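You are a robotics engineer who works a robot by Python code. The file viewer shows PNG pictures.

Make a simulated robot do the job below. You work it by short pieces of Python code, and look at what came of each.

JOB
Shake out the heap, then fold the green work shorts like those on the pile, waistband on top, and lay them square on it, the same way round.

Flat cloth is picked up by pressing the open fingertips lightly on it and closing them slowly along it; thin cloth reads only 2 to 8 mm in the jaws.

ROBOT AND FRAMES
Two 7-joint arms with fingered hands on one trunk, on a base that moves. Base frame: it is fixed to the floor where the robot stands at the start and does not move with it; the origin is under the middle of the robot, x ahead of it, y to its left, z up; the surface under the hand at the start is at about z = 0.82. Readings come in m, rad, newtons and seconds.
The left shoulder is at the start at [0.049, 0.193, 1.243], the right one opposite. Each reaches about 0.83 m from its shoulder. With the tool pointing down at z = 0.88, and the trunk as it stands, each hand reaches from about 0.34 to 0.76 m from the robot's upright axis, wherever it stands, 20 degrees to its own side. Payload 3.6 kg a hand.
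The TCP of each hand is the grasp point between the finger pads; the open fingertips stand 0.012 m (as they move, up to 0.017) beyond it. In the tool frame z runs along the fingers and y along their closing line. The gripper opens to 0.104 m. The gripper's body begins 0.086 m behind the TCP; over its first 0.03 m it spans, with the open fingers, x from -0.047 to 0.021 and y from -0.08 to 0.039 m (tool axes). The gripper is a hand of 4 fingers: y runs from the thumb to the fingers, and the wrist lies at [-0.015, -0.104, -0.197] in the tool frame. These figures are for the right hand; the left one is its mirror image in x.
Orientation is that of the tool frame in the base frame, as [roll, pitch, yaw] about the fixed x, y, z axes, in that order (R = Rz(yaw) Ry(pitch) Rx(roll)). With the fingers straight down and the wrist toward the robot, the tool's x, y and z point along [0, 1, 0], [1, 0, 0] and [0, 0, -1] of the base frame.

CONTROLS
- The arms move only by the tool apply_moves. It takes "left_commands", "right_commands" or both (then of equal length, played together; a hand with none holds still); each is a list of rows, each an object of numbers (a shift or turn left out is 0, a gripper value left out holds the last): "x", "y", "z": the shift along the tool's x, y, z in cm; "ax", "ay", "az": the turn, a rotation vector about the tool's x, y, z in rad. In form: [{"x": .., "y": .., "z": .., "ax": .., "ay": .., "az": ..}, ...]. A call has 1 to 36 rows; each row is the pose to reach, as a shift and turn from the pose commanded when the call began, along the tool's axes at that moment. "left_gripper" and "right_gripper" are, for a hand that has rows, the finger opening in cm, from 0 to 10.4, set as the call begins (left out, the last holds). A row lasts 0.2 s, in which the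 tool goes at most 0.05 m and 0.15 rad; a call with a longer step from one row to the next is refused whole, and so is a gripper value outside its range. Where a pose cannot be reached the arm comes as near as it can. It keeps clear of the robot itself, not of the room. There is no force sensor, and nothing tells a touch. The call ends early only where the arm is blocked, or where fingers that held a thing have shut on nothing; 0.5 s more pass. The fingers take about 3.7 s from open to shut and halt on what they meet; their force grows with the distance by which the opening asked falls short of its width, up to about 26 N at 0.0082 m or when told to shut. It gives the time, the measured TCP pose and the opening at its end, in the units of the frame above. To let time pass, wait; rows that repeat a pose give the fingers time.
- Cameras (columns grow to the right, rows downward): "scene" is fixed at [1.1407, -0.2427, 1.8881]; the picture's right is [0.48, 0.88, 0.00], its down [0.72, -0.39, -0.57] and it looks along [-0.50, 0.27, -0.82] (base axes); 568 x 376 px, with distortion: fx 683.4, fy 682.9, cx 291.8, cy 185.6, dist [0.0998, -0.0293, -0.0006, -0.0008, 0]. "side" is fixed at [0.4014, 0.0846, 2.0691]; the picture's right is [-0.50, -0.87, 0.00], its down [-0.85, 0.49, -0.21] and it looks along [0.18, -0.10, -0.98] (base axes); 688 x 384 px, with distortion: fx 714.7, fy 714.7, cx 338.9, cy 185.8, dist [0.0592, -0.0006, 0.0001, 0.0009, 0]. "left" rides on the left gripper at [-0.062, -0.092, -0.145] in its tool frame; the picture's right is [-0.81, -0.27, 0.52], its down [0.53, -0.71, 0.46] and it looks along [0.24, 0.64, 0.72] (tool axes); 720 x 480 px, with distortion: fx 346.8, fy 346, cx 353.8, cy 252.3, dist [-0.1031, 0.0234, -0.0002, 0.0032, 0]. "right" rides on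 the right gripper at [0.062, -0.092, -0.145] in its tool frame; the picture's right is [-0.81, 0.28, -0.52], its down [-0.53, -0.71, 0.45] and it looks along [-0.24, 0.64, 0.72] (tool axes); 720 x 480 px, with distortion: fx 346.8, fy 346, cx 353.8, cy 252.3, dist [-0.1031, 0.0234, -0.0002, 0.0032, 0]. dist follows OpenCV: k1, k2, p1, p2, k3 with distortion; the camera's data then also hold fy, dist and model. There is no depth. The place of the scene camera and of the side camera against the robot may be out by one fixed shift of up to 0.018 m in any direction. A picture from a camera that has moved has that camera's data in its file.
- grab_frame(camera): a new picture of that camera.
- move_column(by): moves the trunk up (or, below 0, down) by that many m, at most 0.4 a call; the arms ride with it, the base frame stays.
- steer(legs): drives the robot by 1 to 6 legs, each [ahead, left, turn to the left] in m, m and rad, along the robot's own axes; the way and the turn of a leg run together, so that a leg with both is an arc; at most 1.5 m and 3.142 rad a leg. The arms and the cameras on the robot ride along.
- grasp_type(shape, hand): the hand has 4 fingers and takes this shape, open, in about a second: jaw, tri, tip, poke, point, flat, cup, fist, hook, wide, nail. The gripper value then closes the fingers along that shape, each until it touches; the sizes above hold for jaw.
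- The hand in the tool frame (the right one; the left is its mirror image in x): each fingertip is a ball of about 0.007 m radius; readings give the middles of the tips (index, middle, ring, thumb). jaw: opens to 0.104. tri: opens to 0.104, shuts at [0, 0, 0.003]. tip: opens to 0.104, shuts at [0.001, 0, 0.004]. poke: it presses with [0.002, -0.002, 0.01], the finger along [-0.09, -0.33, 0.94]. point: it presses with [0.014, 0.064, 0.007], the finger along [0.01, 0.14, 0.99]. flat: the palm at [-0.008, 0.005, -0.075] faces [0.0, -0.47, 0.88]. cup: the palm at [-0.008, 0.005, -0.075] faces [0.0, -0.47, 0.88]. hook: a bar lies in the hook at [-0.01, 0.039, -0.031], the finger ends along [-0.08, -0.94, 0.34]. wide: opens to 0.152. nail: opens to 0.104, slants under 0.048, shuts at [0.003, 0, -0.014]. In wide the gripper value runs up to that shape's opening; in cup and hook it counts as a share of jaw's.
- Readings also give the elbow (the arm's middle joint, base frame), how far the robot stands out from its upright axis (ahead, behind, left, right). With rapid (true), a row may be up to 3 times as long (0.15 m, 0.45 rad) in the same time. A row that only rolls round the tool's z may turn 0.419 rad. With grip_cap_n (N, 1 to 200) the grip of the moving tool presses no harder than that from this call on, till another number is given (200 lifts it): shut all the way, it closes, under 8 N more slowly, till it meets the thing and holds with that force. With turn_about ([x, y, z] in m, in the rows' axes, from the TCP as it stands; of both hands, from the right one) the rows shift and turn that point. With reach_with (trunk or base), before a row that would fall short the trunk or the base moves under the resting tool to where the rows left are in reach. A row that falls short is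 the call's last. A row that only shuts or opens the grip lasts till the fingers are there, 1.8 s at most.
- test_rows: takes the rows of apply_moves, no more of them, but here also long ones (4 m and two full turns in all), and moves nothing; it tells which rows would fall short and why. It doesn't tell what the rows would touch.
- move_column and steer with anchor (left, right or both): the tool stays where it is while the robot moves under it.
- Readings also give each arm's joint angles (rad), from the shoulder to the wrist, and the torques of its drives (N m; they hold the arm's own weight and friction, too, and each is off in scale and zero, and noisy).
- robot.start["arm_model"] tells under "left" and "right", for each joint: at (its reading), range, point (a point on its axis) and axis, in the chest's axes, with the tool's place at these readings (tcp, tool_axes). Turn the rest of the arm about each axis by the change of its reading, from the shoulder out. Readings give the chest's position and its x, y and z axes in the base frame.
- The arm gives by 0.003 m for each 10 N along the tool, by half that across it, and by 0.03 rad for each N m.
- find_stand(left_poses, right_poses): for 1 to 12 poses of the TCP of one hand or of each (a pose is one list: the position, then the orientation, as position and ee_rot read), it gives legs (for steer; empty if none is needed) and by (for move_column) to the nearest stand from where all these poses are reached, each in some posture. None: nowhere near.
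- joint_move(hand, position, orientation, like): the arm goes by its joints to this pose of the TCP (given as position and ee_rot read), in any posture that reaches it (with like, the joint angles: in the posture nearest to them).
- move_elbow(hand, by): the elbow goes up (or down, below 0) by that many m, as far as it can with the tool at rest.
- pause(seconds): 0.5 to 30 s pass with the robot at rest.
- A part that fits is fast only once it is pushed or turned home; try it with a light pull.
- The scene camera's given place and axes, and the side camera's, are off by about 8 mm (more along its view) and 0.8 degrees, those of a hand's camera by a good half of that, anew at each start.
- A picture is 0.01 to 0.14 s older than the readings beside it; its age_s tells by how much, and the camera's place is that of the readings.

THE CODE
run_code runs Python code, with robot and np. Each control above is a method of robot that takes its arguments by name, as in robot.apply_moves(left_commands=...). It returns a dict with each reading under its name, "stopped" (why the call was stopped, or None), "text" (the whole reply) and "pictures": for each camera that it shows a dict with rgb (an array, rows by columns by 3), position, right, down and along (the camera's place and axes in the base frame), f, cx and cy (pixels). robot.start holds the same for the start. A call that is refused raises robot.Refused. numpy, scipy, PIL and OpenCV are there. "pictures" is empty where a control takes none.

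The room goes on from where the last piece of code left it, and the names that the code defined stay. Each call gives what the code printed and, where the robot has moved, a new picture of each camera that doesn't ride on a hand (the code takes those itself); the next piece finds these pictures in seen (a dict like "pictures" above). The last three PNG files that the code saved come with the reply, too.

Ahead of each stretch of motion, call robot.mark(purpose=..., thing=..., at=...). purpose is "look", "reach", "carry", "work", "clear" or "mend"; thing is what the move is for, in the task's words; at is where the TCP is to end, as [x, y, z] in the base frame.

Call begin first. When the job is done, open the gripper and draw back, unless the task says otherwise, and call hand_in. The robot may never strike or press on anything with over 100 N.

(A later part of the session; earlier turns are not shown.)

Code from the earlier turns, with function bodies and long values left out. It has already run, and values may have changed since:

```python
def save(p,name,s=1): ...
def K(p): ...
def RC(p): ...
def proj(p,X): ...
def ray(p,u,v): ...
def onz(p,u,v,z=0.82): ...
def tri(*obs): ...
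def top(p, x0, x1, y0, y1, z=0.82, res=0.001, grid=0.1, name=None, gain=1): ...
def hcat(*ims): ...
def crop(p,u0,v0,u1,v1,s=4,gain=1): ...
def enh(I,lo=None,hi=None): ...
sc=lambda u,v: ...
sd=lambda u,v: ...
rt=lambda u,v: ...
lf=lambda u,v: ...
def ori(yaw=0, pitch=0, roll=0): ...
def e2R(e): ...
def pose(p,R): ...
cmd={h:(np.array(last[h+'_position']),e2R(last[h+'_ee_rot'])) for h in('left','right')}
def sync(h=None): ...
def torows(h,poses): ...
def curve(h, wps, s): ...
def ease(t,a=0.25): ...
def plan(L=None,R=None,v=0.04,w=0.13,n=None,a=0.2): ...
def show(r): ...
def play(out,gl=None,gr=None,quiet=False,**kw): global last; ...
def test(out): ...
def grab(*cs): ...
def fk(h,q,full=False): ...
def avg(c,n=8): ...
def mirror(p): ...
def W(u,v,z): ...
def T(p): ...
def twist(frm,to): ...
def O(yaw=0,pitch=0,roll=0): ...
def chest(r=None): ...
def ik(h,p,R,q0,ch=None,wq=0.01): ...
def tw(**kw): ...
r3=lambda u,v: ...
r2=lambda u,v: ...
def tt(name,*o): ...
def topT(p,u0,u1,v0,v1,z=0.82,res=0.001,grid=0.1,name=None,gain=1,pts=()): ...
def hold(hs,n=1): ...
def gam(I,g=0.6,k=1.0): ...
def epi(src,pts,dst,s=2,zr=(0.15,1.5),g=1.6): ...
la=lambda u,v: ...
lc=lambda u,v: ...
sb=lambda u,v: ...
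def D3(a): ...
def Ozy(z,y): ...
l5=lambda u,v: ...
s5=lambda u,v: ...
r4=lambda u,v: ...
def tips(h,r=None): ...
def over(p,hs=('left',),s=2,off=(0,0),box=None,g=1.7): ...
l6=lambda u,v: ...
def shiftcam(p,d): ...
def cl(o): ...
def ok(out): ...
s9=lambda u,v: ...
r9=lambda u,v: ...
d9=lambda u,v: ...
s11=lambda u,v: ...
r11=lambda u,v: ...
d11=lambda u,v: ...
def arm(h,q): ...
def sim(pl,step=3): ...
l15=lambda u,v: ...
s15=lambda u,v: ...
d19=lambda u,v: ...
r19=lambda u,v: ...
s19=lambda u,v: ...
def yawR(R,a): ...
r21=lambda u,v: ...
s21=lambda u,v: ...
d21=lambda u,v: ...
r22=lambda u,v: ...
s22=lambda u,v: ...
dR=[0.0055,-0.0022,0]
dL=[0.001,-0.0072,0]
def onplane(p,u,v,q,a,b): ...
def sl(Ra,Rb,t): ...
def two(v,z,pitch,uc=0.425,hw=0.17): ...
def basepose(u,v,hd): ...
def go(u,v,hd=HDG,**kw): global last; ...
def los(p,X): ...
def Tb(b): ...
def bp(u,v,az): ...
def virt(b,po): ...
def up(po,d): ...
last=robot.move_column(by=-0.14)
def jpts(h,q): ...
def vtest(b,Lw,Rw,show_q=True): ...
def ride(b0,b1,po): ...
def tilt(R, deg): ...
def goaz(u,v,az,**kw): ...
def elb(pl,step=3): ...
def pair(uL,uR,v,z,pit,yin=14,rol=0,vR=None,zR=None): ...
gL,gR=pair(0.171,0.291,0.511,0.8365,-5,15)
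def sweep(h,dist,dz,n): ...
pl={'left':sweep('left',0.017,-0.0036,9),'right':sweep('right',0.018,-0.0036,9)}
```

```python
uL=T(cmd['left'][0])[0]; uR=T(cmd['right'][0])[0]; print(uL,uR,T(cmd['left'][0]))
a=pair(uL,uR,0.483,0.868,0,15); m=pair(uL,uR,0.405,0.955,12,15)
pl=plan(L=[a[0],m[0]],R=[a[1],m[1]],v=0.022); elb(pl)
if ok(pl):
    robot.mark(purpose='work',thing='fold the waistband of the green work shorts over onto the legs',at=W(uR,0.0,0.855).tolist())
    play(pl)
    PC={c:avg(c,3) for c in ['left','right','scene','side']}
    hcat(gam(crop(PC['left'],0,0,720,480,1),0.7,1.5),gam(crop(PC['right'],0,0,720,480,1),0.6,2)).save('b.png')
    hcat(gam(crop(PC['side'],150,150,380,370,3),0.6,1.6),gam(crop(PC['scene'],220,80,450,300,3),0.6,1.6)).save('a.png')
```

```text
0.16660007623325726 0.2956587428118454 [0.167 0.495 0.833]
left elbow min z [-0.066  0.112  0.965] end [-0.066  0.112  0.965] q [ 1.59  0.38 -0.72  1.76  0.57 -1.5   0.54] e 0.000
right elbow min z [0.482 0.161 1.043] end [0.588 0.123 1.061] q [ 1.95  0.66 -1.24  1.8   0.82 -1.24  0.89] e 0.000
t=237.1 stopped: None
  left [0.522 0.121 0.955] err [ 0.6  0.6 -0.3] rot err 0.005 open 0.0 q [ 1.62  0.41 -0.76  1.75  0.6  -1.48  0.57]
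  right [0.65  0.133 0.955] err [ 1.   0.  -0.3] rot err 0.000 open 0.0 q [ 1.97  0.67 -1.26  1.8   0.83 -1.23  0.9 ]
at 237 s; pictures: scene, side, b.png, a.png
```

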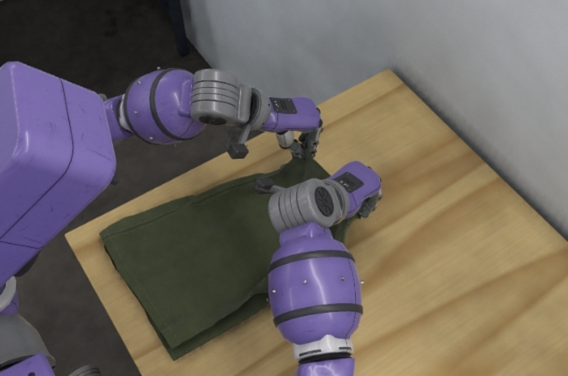

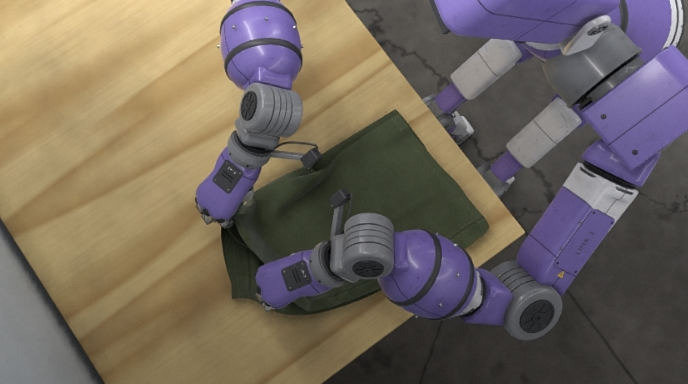

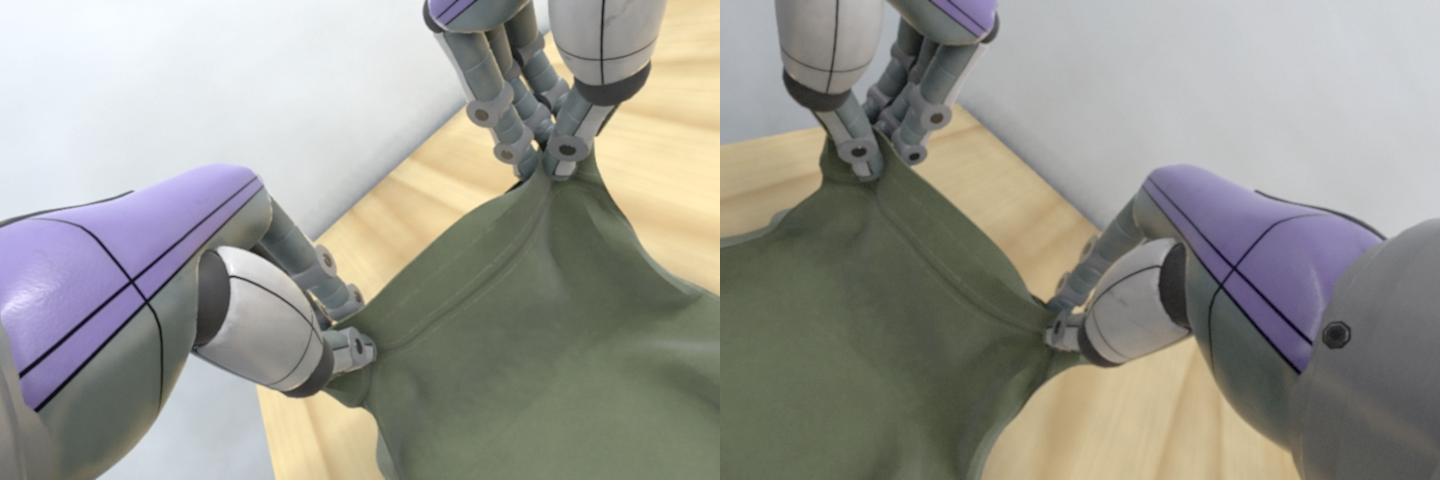

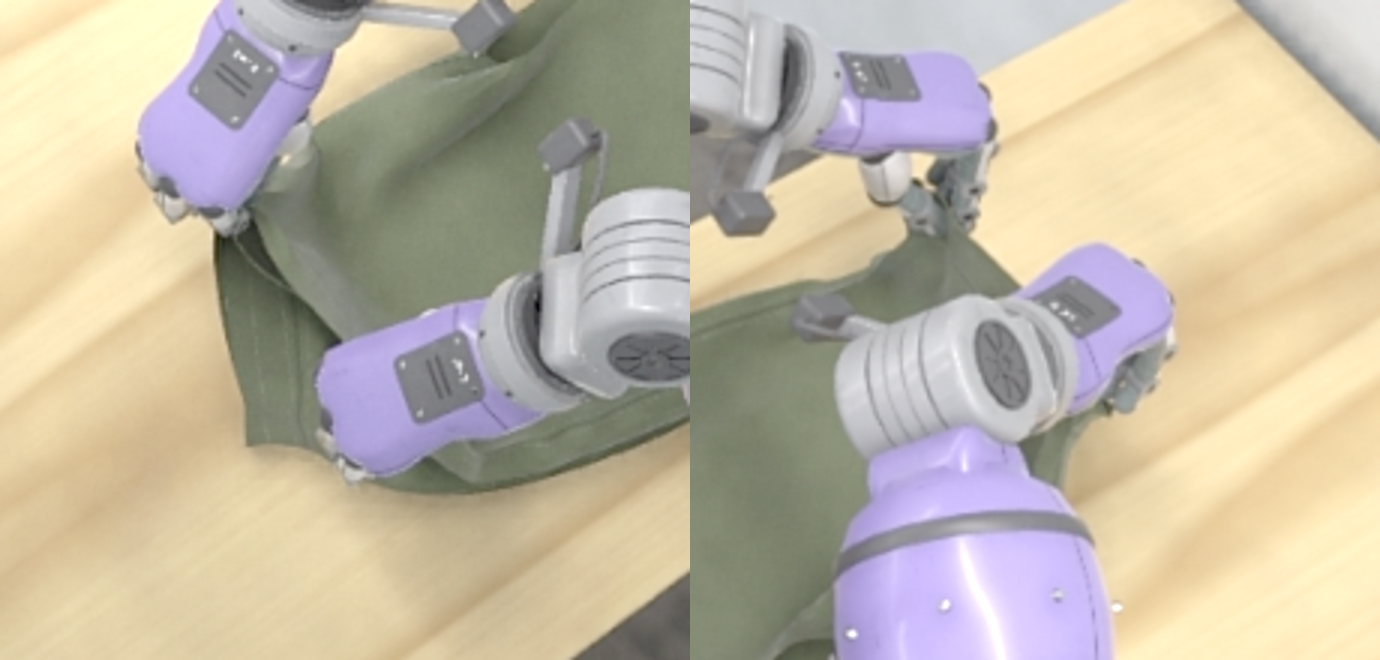

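```python
a=pair(uL,uR,0.478,0.875,0,15); e=pair(uL,uR,0.497,0.841,-5,15)
pl=plan(L=[a[0],e[0]],R=[a[1],e[1]],v=0.024); elb(pl)
if ok(pl):
    robot.mark(purpose='mend',thing='waistband of the green work shorts: left pinch missed the lower layers',at=e[0][0].tolist())
    play(pl)
    PC={c:avg(c,3) for c in ['left','right','scene','side']}
    hcat(gam(crop(PC['left'],0,0,720,480,1),0.7,1.5),gam(crop(PC['right'],0,0,720,480,1),0.6,2)).save('b.png')
    hcat(gam(crop(PC['side'],150,150,380,370,3),0.6,1.6),gam(crop(PC['scene'],220,80,450,300,3),0.6,1.6)).save('a.png')
```

```text
left elbow min z [-0.07   0.115  0.973] end [0.023 0.15  1.01 ] q [ 1.78  0.1  -0.81  0.79  0.69 -1.22  0.2 ] e 0.000
right elbow min z [0.473 0.164 1.043] end [0.473 0.164 1.043] q [ 1.93  0.27 -1.28  0.89  1.07 -1.09  0.39] e 0.000
t=239.4 stopped: None
  left [0.512 0.211 0.841] err [ 0.3 -0.4 -0. ] rot err 0.007 open 0.0 q [ 1.78  0.09 -0.82  0.79  0.69 -1.22  0.2 ]
  right [0.641 0.224 0.842] err [ 0.3 -0.1  0.7] rot err 0.000 open 0.0 q [ 1.93  0.27 -1.28  0.88  1.07 -1.09  0.38]
at 239 s; pictures: scene, side, b.png, a.png
```

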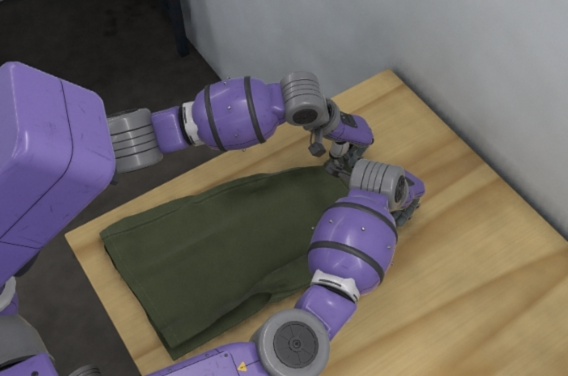

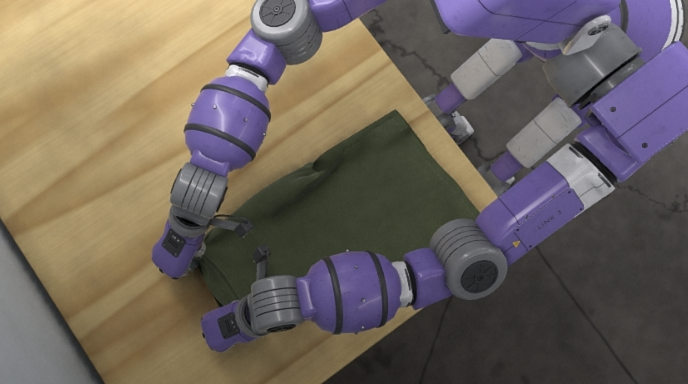

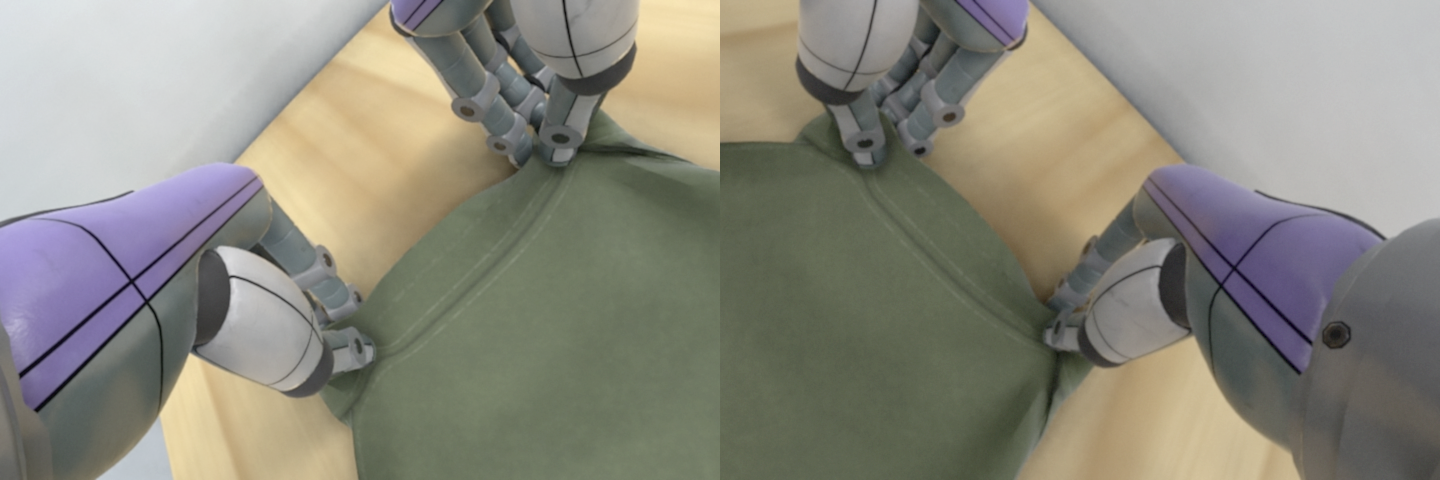

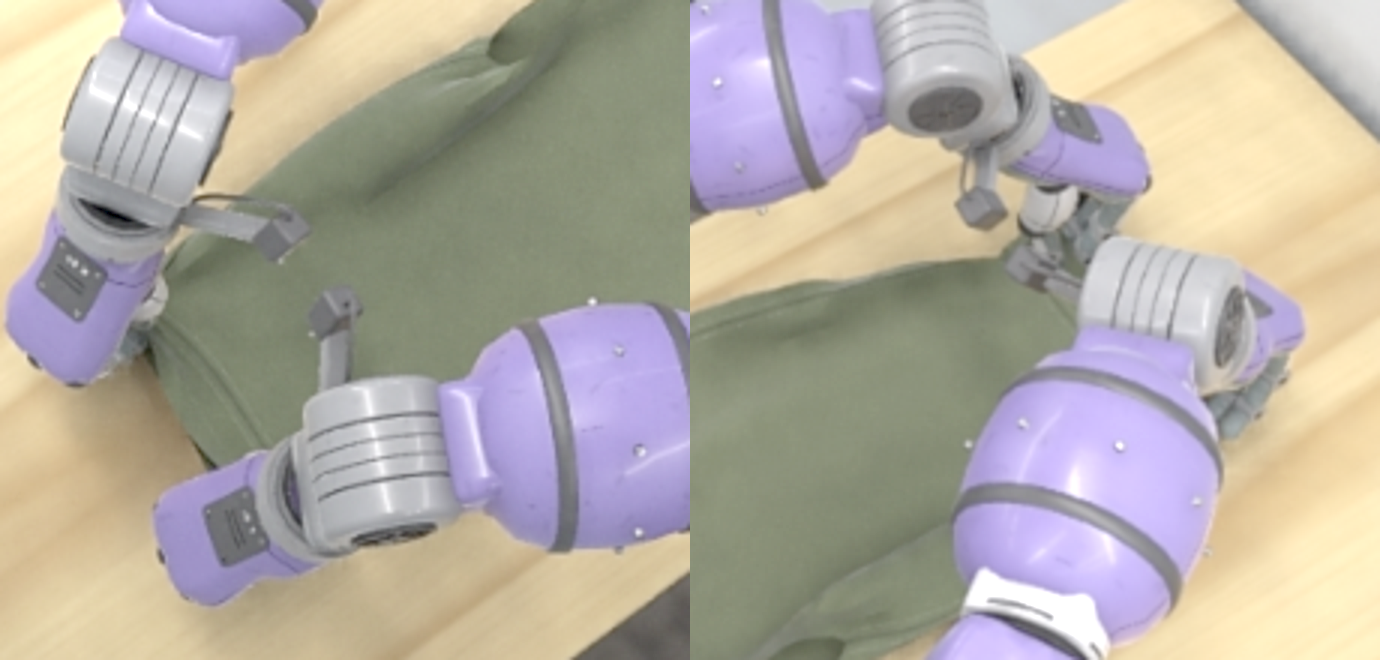

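```python
Rl=O(-13,-3,0)
pl=plan(L=[(W(0.168,0.504,0.848),cmd['left'][1]),(W(0.168,0.508,0.875),Rl)],v=0.008)
pl['left']=[cmd['left']]*3+pl['left']
if ok(pl):
    play(pl,gl=3.8)
    PC={c:avg(c,6) for c in ['left','right','scene','side']}
    hcat(gam(crop(PC['left'],240,200,520,480,2),0.6,1.6),gam(crop(PC['right'],20,60,300,340,2),0.55,2.2)).save('b.png')
    hcat(topT(shiftcam(PC['left'],dL),0.10,0.30,0.42,0.56,0.829,0.0003,0.02,gain=1.5),topT(shiftcam(PC['right'],dR),0.10,0.30,0.42,0.56,0.829,0.0003,0.02,gain=2.1)).save('c.png')
    hcat(gam(crop(PC['side'],180,250,280,350,6),0.6,1.6),gam(crop(PC['scene'],300,110,400,210,6),0.6,1.6)).save('a.png')
```

```text
t=242.3 stopped: None
  left [0.513 0.223 0.875] err [ 0.4  0.4 -0.5] rot err 0.006 open 0.0386 q [ 1.84  0.08 -0.8   0.76  0.68 -1.24  0.22]
  right [0.641 0.224 0.842] err [ 0.6 -0.1  0.7] rot err 0.000 open 0.0 q [ 1.93  0.27 -1.28  0.88  1.06 -1.09  0.39]
at 242 s; pictures: scene, side, b.png, c.png, a.png
```

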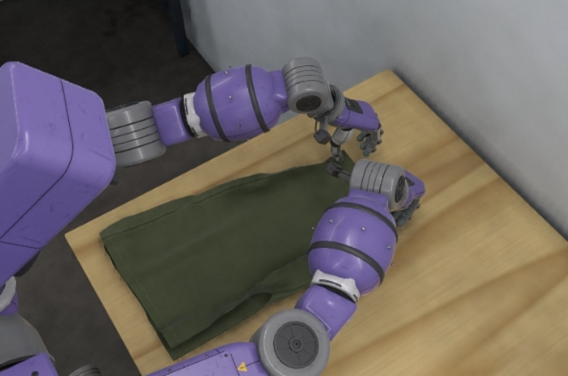

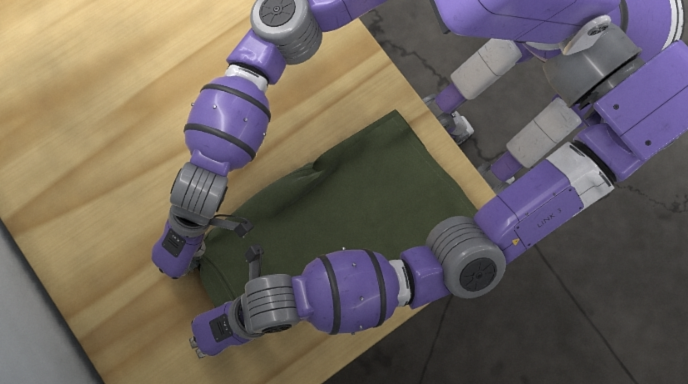

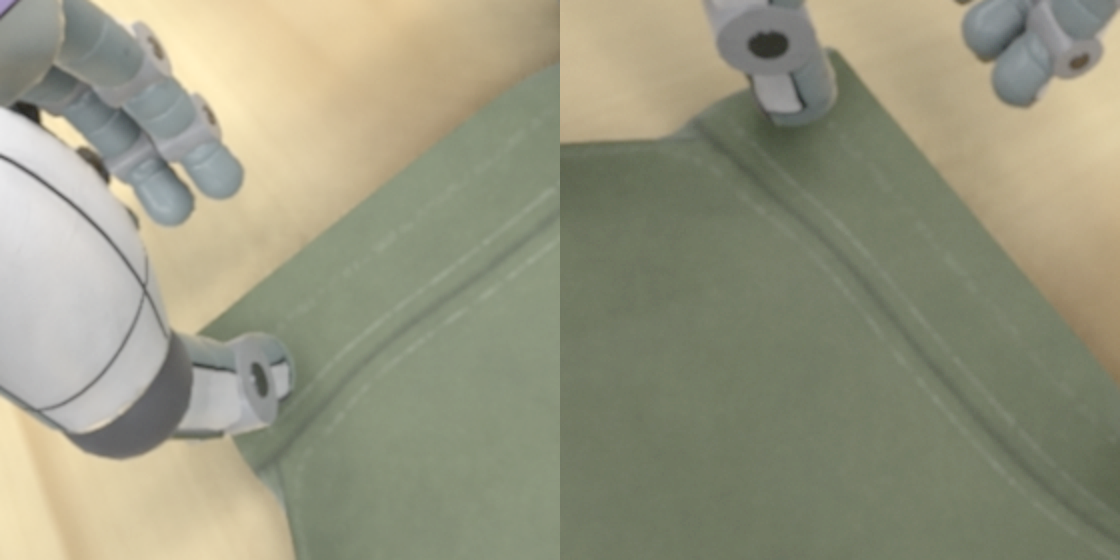

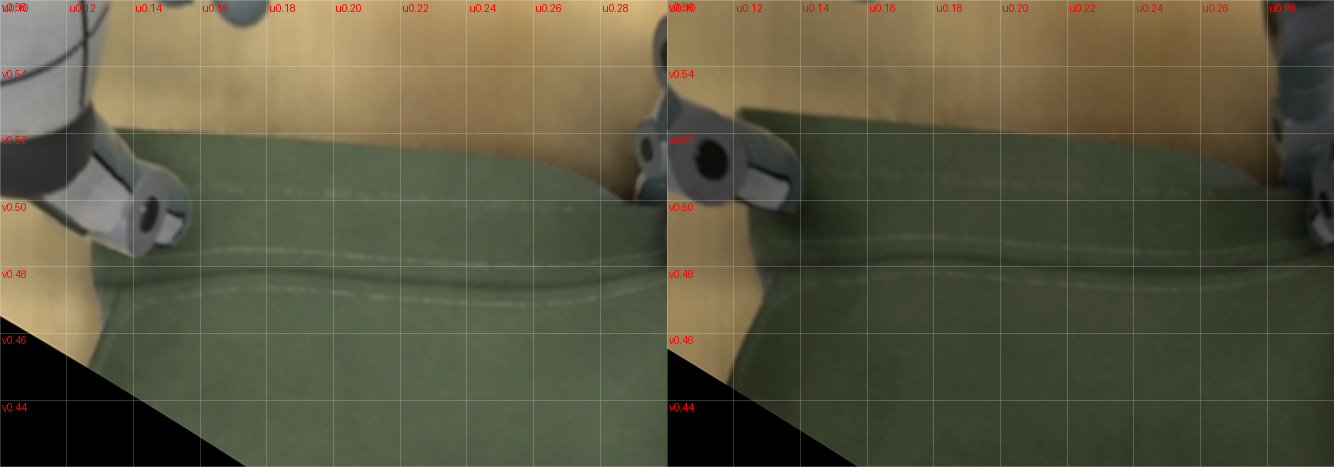

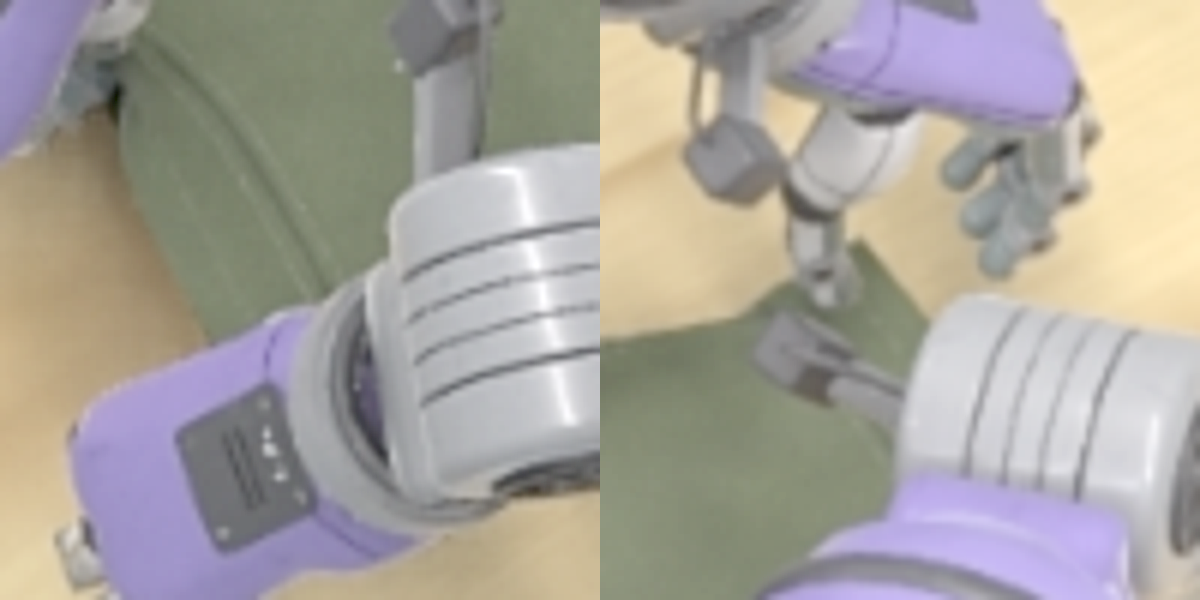

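```python
def scoop(uv,yaw,d0,zt,zf,pmax,n,lag=0.5):
    """thumb tip fixed at uv/zt; finger tips on the table (zf); d0 = start distance of the tip middles"""
    out=[]
    for i in range(n+1):
        d=max(0.014,d0-0.0056*max(0,i-lag))
        pit=-min(pmax,np.degrees(np.arcsin(min(1,(zt-zf)/d))))
        R_=O(yaw,pit,0); out.append((W(uv[0],uv[1],zt)-R_@np.array([0,-d/2,0.0033]),R_))
    return out
sc=scoop((0.163,0.482),-13,0.0526,0.8348,0.8262,24,9)
for p_,R_ in sc: print(T(p_),np.round(np.degrees(np.arcsin(R_[2,1])),1))
for b in [(0.25,-0.19,90),(0.25,-0.175,90),(0.25,-0.16,90)]:
    print(b,vtest(bp(*b),[up(sc[0],0.03),sc[0],sc[-1]],[cmd['right']]*3))
```

```text
[0.169 0.508 0.834] -9.4
[0.169 0.506 0.834] -9.9
[0.168 0.504 0.834] -11.2
[0.167 0.501 0.834] -12.9
[0.167 0.498 0.834] -15.1
[0.166 0.496 0.834] -18.3
[0.166 0.493 0.834] -23.2
[0.165 0.491 0.835] -24.0
[0.165 0.49  0.835] -24.0
[0.165 0.49  0.835] -24.0
(0.25, -0.19, 90) (5 rows) every row is in reach
      left q [ 1.9   0.01 -0.8   0.49  0.76 -1.46  0.1 ] e 0.000 elbow [0.074 0.198 1.047] wrist [0.147 0.478 1.058]
      right q [ 1.9   0.33 -1.31  1.14  1.   -1.16  0.57] e 0.000 elbow [0.516 0.193 1.035] wrist [0.333 0.417 1.047]
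(0.25, -0.175, 90) (6 rows) every row is in reach
      left q [ 1.83  0.09 -0.81  0.73  0.77 -1.54  0.19] e 0.000 elbow [0.048 0.208 1.022] wrist [0.147 0.478 1.058]
      right q [ 1.89  0.37 -1.31  1.24  0.98 -1.19  0.63] e 0.000 elbow [0.529 0.204 1.032] wrist [0.333 0.417 1.047]
(0.25, -0.16, 90) (6 rows) every row is in reach
      left q [ 1.77  0.15 -0.82  0.89  0.77 -1.6   0.26] e 0.000 elbow [0.031 0.218 1.007] wrist [0.147 0.478 1.058]
      right q [ 1.88  0.41 -1.31  1.34  0.96 -1.21  0.68] e 0.000 elbow [0.54  0.215 1.03 ] wrist [0.333 0.417 1.047]
at 242 s; pictures: scene, side
```

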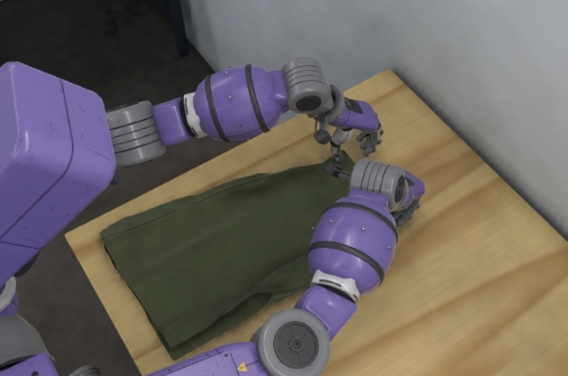

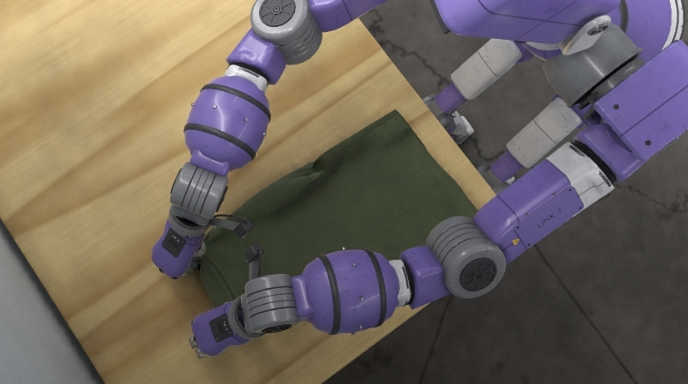

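```python
robot.mark(purpose='mend',thing='waistband of the green work shorts: pinch all layers with the left hand',at=sc[-1][0].tolist())
goaz(0.25,-0.183,90,anchor='both')
pl=plan(L=[(sc[0][0]+np.array([0,0,0.016]),sc[0][1]),sc[0]],v=0.014)
if ok(pl) and ok({'left':pl['left']+sc[1:]}):
    play(pl)
    print(T(tips('left')[0]),T(tips('left')[1]),T(tips('left')[3]))
    PC={c:avg(c,3) for c in ['left','right']}
    hcat(gam(crop(PC['left'],240,200,520,480,2),0.6,1.6),gam(crop(PC['right'],20,20,300,300,2),0.55,2.2)).save('b.png')
```

```text
leg [ 0.044 -0.02  -0.01 ]
None base [ 0.252 -0.179  0.   ] 1.678 L [0.167 0.509 0.875] R [0.296 0.497 0.842]
t=245.2 stopped: None
  left [0.514 0.223 0.836] err [0.6 0.5 2.1] rot err 0.007 open 0.0387 q [ 1.72  0.21 -0.83  1.02  0.71 -1.37  0.31]
  right [0.641 0.225 0.842] err [-0.2  0.3  0.3] rot err 0.000 open 0.0 q [ 1.91  0.36 -1.33  1.19  1.   -1.16  0.61]
[0.182 0.53  0.828] [0.164 0.536 0.828] [0.164 0.482 0.837]
at 245 s; pictures: scene, side, b.png
```

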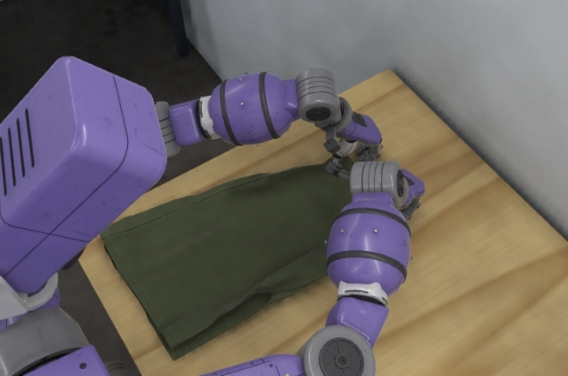

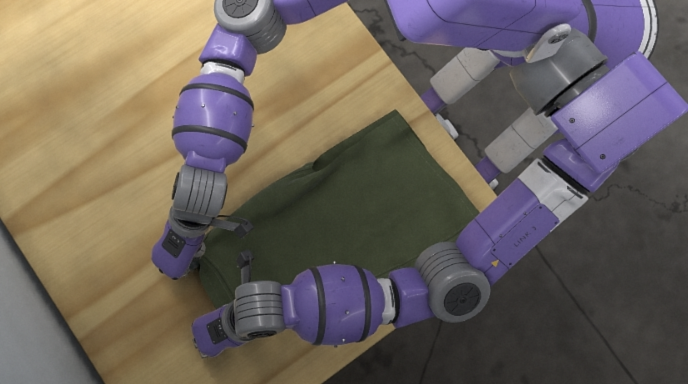

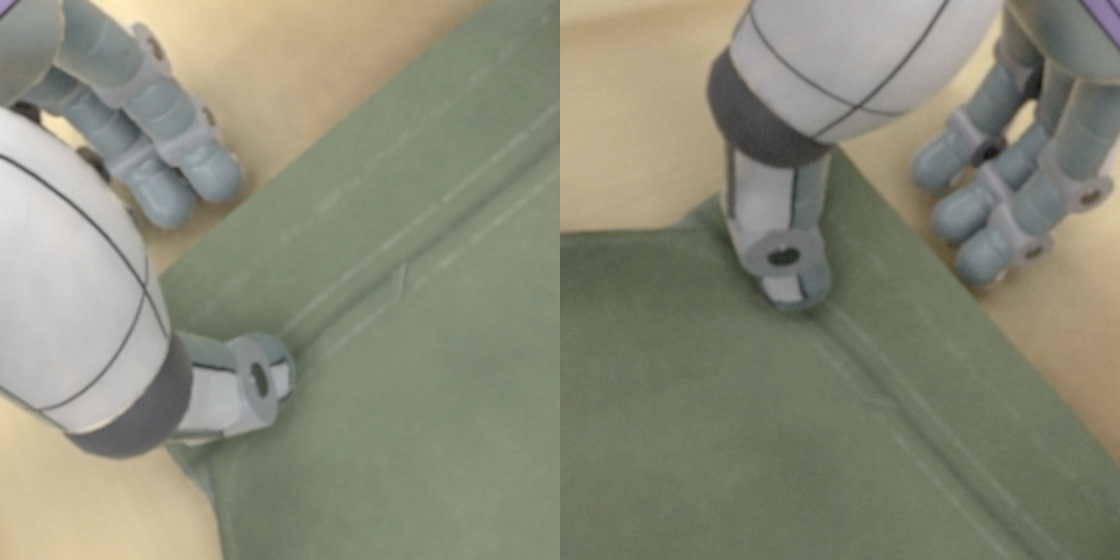

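```python
sc=scoop((0.163,0.482),-13,0.0526,0.8355,0.8262,27,9,lag=0)
pl={'left':sc[1:]}
if ok(pl):
    play(pl,gl=0)
    print(last['left_fingertips'],T(tips('left')[0]),T(tips('left')[1]),T(tips('left')[3]))
    PC0={c:avg(c,3) for c in ['left','right']}
    uL=T(cmd['left'][0])[0]
    a=pair(uL,uR,0.482,0.868,-8,14,vR=0.486); m=pair(uL,uR,0.425,0.945,8,15,vR=0.43)
    a=((a[0][0],O(-13,-16,0)),(a[1][0],O(15,-2,0)))
    pl=plan(L=[a[0],m[0]],R=[a[1],m[1]],v=0.022); elb(pl)
    if ok(pl):
        robot.mark(purpose='work',thing='fold the waistband of the green work shorts over onto the legs',at=W(uR,0.0,0.855).tolist())
        play(pl)
        PC={c:avg(c,3) for c in ['left','right','scene','side']}
        hcat(gam(crop(PC['left'],0,0,720,480,1),0.7,1.5),gam(crop(PC['right'],0,0,720,480,1),0.6,2)).save('b.png')
        hcat(gam(crop(PC['side'],150,150,380,370,3),0.6,1.6),gam(crop(PC['scene'],220,80,450,300,3),0.6,1.6)).save('a.png')
```

```text
t=247.5 stopped: None
  left [0.511 0.204 0.835] err [ 0.   0.3 -0.5] rot err 0.006 open 0.0 q [ 1.94 -0.03 -0.84  0.4   0.8  -1.46  0.08]
  right [0.64  0.225 0.842] err [-0.4  0.5  0. ] rot err 0.002 open 0.0 q [ 1.91  0.36 -1.33  1.19  1.   -1.16  0.61]
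[[-0.0064, 0.0041, 0.0052], [0.01, 0.0023, 0.0043], [0.0266, -0.0004, 0.0002], [-0.0007, -0.0098, 0.0039]] [0.171 0.49  0.828] [0.155 0.492 0.83 ] [0.163 0.479 0.836]
left elbow min z [-0.066  0.15   0.961] end [-0.066  0.15   0.961] q [ 1.56  0.45 -0.69  1.84  0.64 -1.58  0.55] e 0.000
right elbow min z [0.527 0.198 1.038] end [0.593 0.175 1.061] q [ 1.96  0.6  -1.26  1.81  0.85 -1.32  0.93] e 0.000
t=249.6 stopped: None
  left [0.517 0.14  0.945] err [-0.   0.6  0.1] rot err 0.005 open 0.0 q [ 1.63  0.52 -0.8   1.84  0.71 -1.52  0.63]
  right [0.647 0.158 0.945] err [0.  0.8 0. ] rot err 0.008 open 0.0 q [ 1.97  0.6  -1.26  1.8   0.86 -1.32  0.93]
at 250 s; pictures: scene, side, b.png, a.png
```

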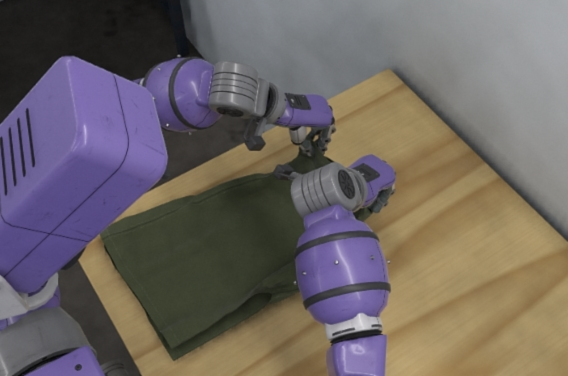

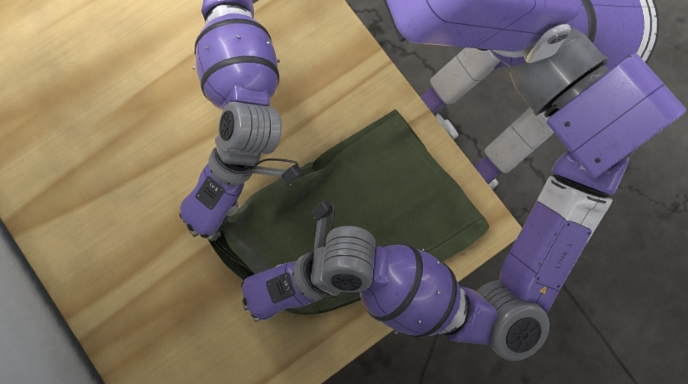

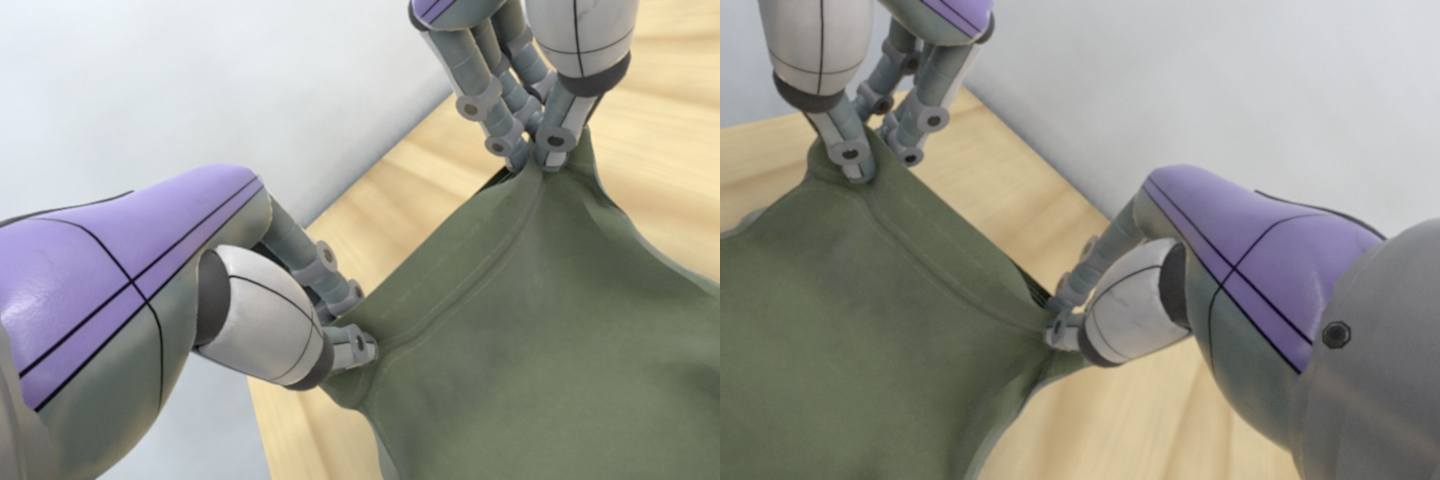

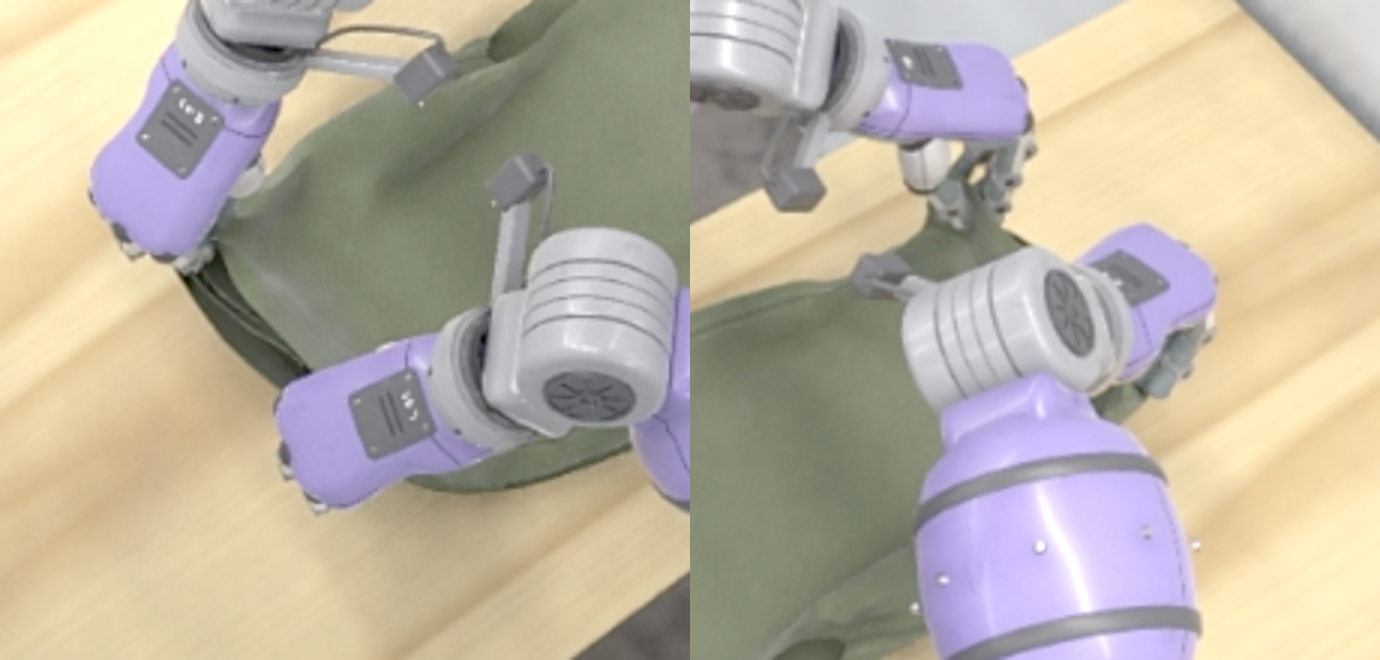

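```python
m=pair(uL,uR,0.402,0.972,18,15,vR=0.405)
pl=plan(L=[m[0]],R=[m[1]],v=0.02); elb(pl)
if ok(pl):
    play(pl,quiet=True)
    goaz(0.252,-0.485,90)
    PC={c:avg(c,3) for c in ['left','right','scene','side']}
    hcat(gam(crop(PC['left'],0,0,720,480,1),0.7,1.5),gam(crop(PC['right'],0,0,720,480,1),0.6,2)).save('b.png')
    hcat(topT(PC['side'],-0.05,0.45,-0.1,0.45,0.835,0.0008,0.05,gain=1.5),topT(PC['scene'],-0.05,0.45,-0.1,0.45,0.835,0.0008,0.05,gain=1.6)).save('a.png')
```

```text
left elbow min z [-0.104  0.133  0.971] end [-0.104  0.133  0.971] q [ 1.56  0.6  -0.76  2.07  0.61 -1.48  0.72] e 0.000
right elbow min z [0.617 0.16  1.058] end [0.617 0.16  1.058] q [ 1.94  0.69 -1.24  2.04  0.69 -1.33  1.07] e 0.000
leg [-0.306  0.004 -0.001]
None base [ 0.247 -0.488  0.   ] 1.673 L [0.168 0.095 0.972] R [0.299 0.098 0.972]
at 253 s; pictures: scene, side, b.png, a.png
```

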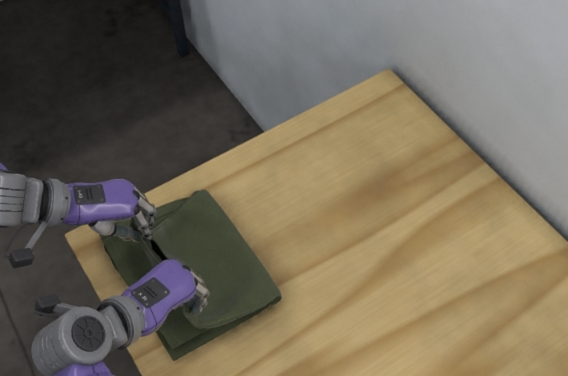

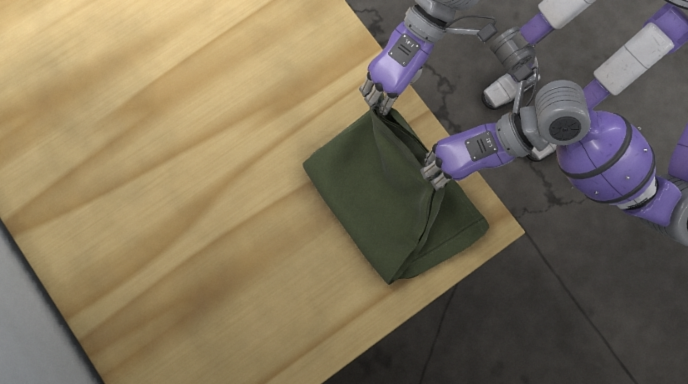

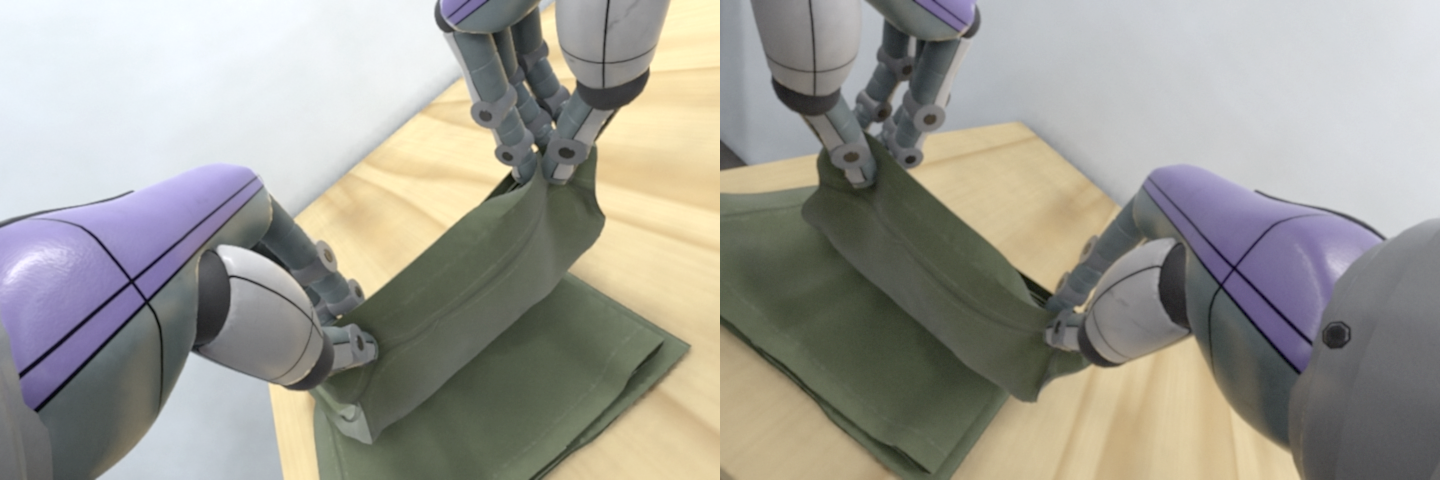

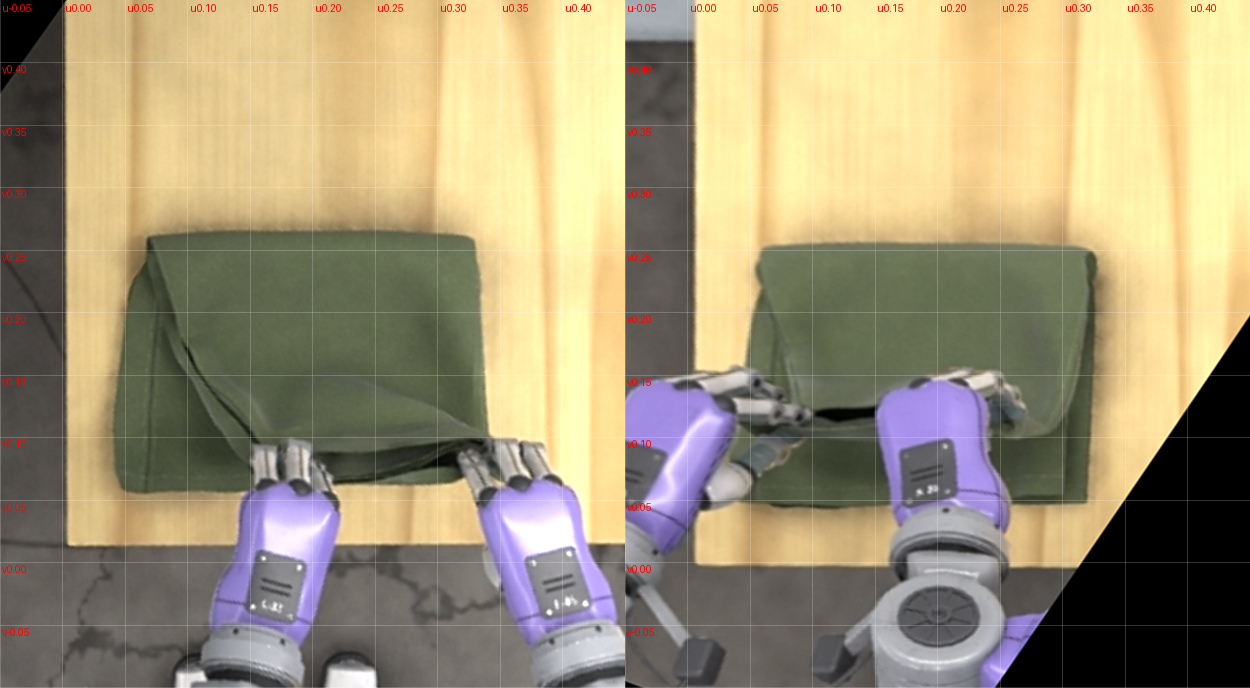

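```python
a=pair(uL,uR,0.055,0.915,26,15,vR=0.054); e=pair(uL,uR,0.024,0.853,32,15,vR=0.021)
pl=plan(L=[a[0],e[0]],R=[a[1],e[1]],v=0.022); elb(pl)
if ok(pl):
    play(pl)
    print(T(last['left_elbow']),T(last['right_elbow']))
    PC={c:avg(c,3) for c in ['left','right','scene','side']}
    hcat(gam(crop(PC['left'],0,0,720,480,1),0.7,1.5),gam(crop(PC['right'],0,0,720,480,1),0.6,2)).save('b.png')
    hcat(topT(PC['side'],-0.05,0.45,-0.1,0.35,0.835,0.0008,0.05,gain=1.5),topT(PC['scene'],-0.05,0.45,-0.1,0.35,0.835,0.0008,0.05,gain=1.6)).save('a.png')
```

```text
left elbow min z [-0.148 -0.291  0.895] end [-0.148 -0.291  0.895] q [ 1.01  0.78 -0.86  2.35 -0.06 -1.11  0.99] e 0.000
right elbow min z [ 0.646 -0.209  0.964] end [ 0.646 -0.209  0.964] q [ 1.52  0.8  -1.44  2.33 -0.13 -1.28  1.39] e 0.000
t=255.7 stopped: None
  left [ 0.556 -0.26   0.853] err [ 0.1 -0.6 -0.1] rot err 0.003 open 0.0 q [ 1.01  0.79 -0.86  2.35 -0.06 -1.1   0.99]
  right [ 0.686 -0.251  0.853] err [-0.1 -0.8 -0.4] rot err 0.004 open 0.0 q [ 1.51  0.8  -1.44  2.33 -0.13 -1.27  1.39]
[-0.149 -0.291  0.896] [ 0.646 -0.21   0.964]
at 256 s; pictures: scene, side, b.png, a.png
```

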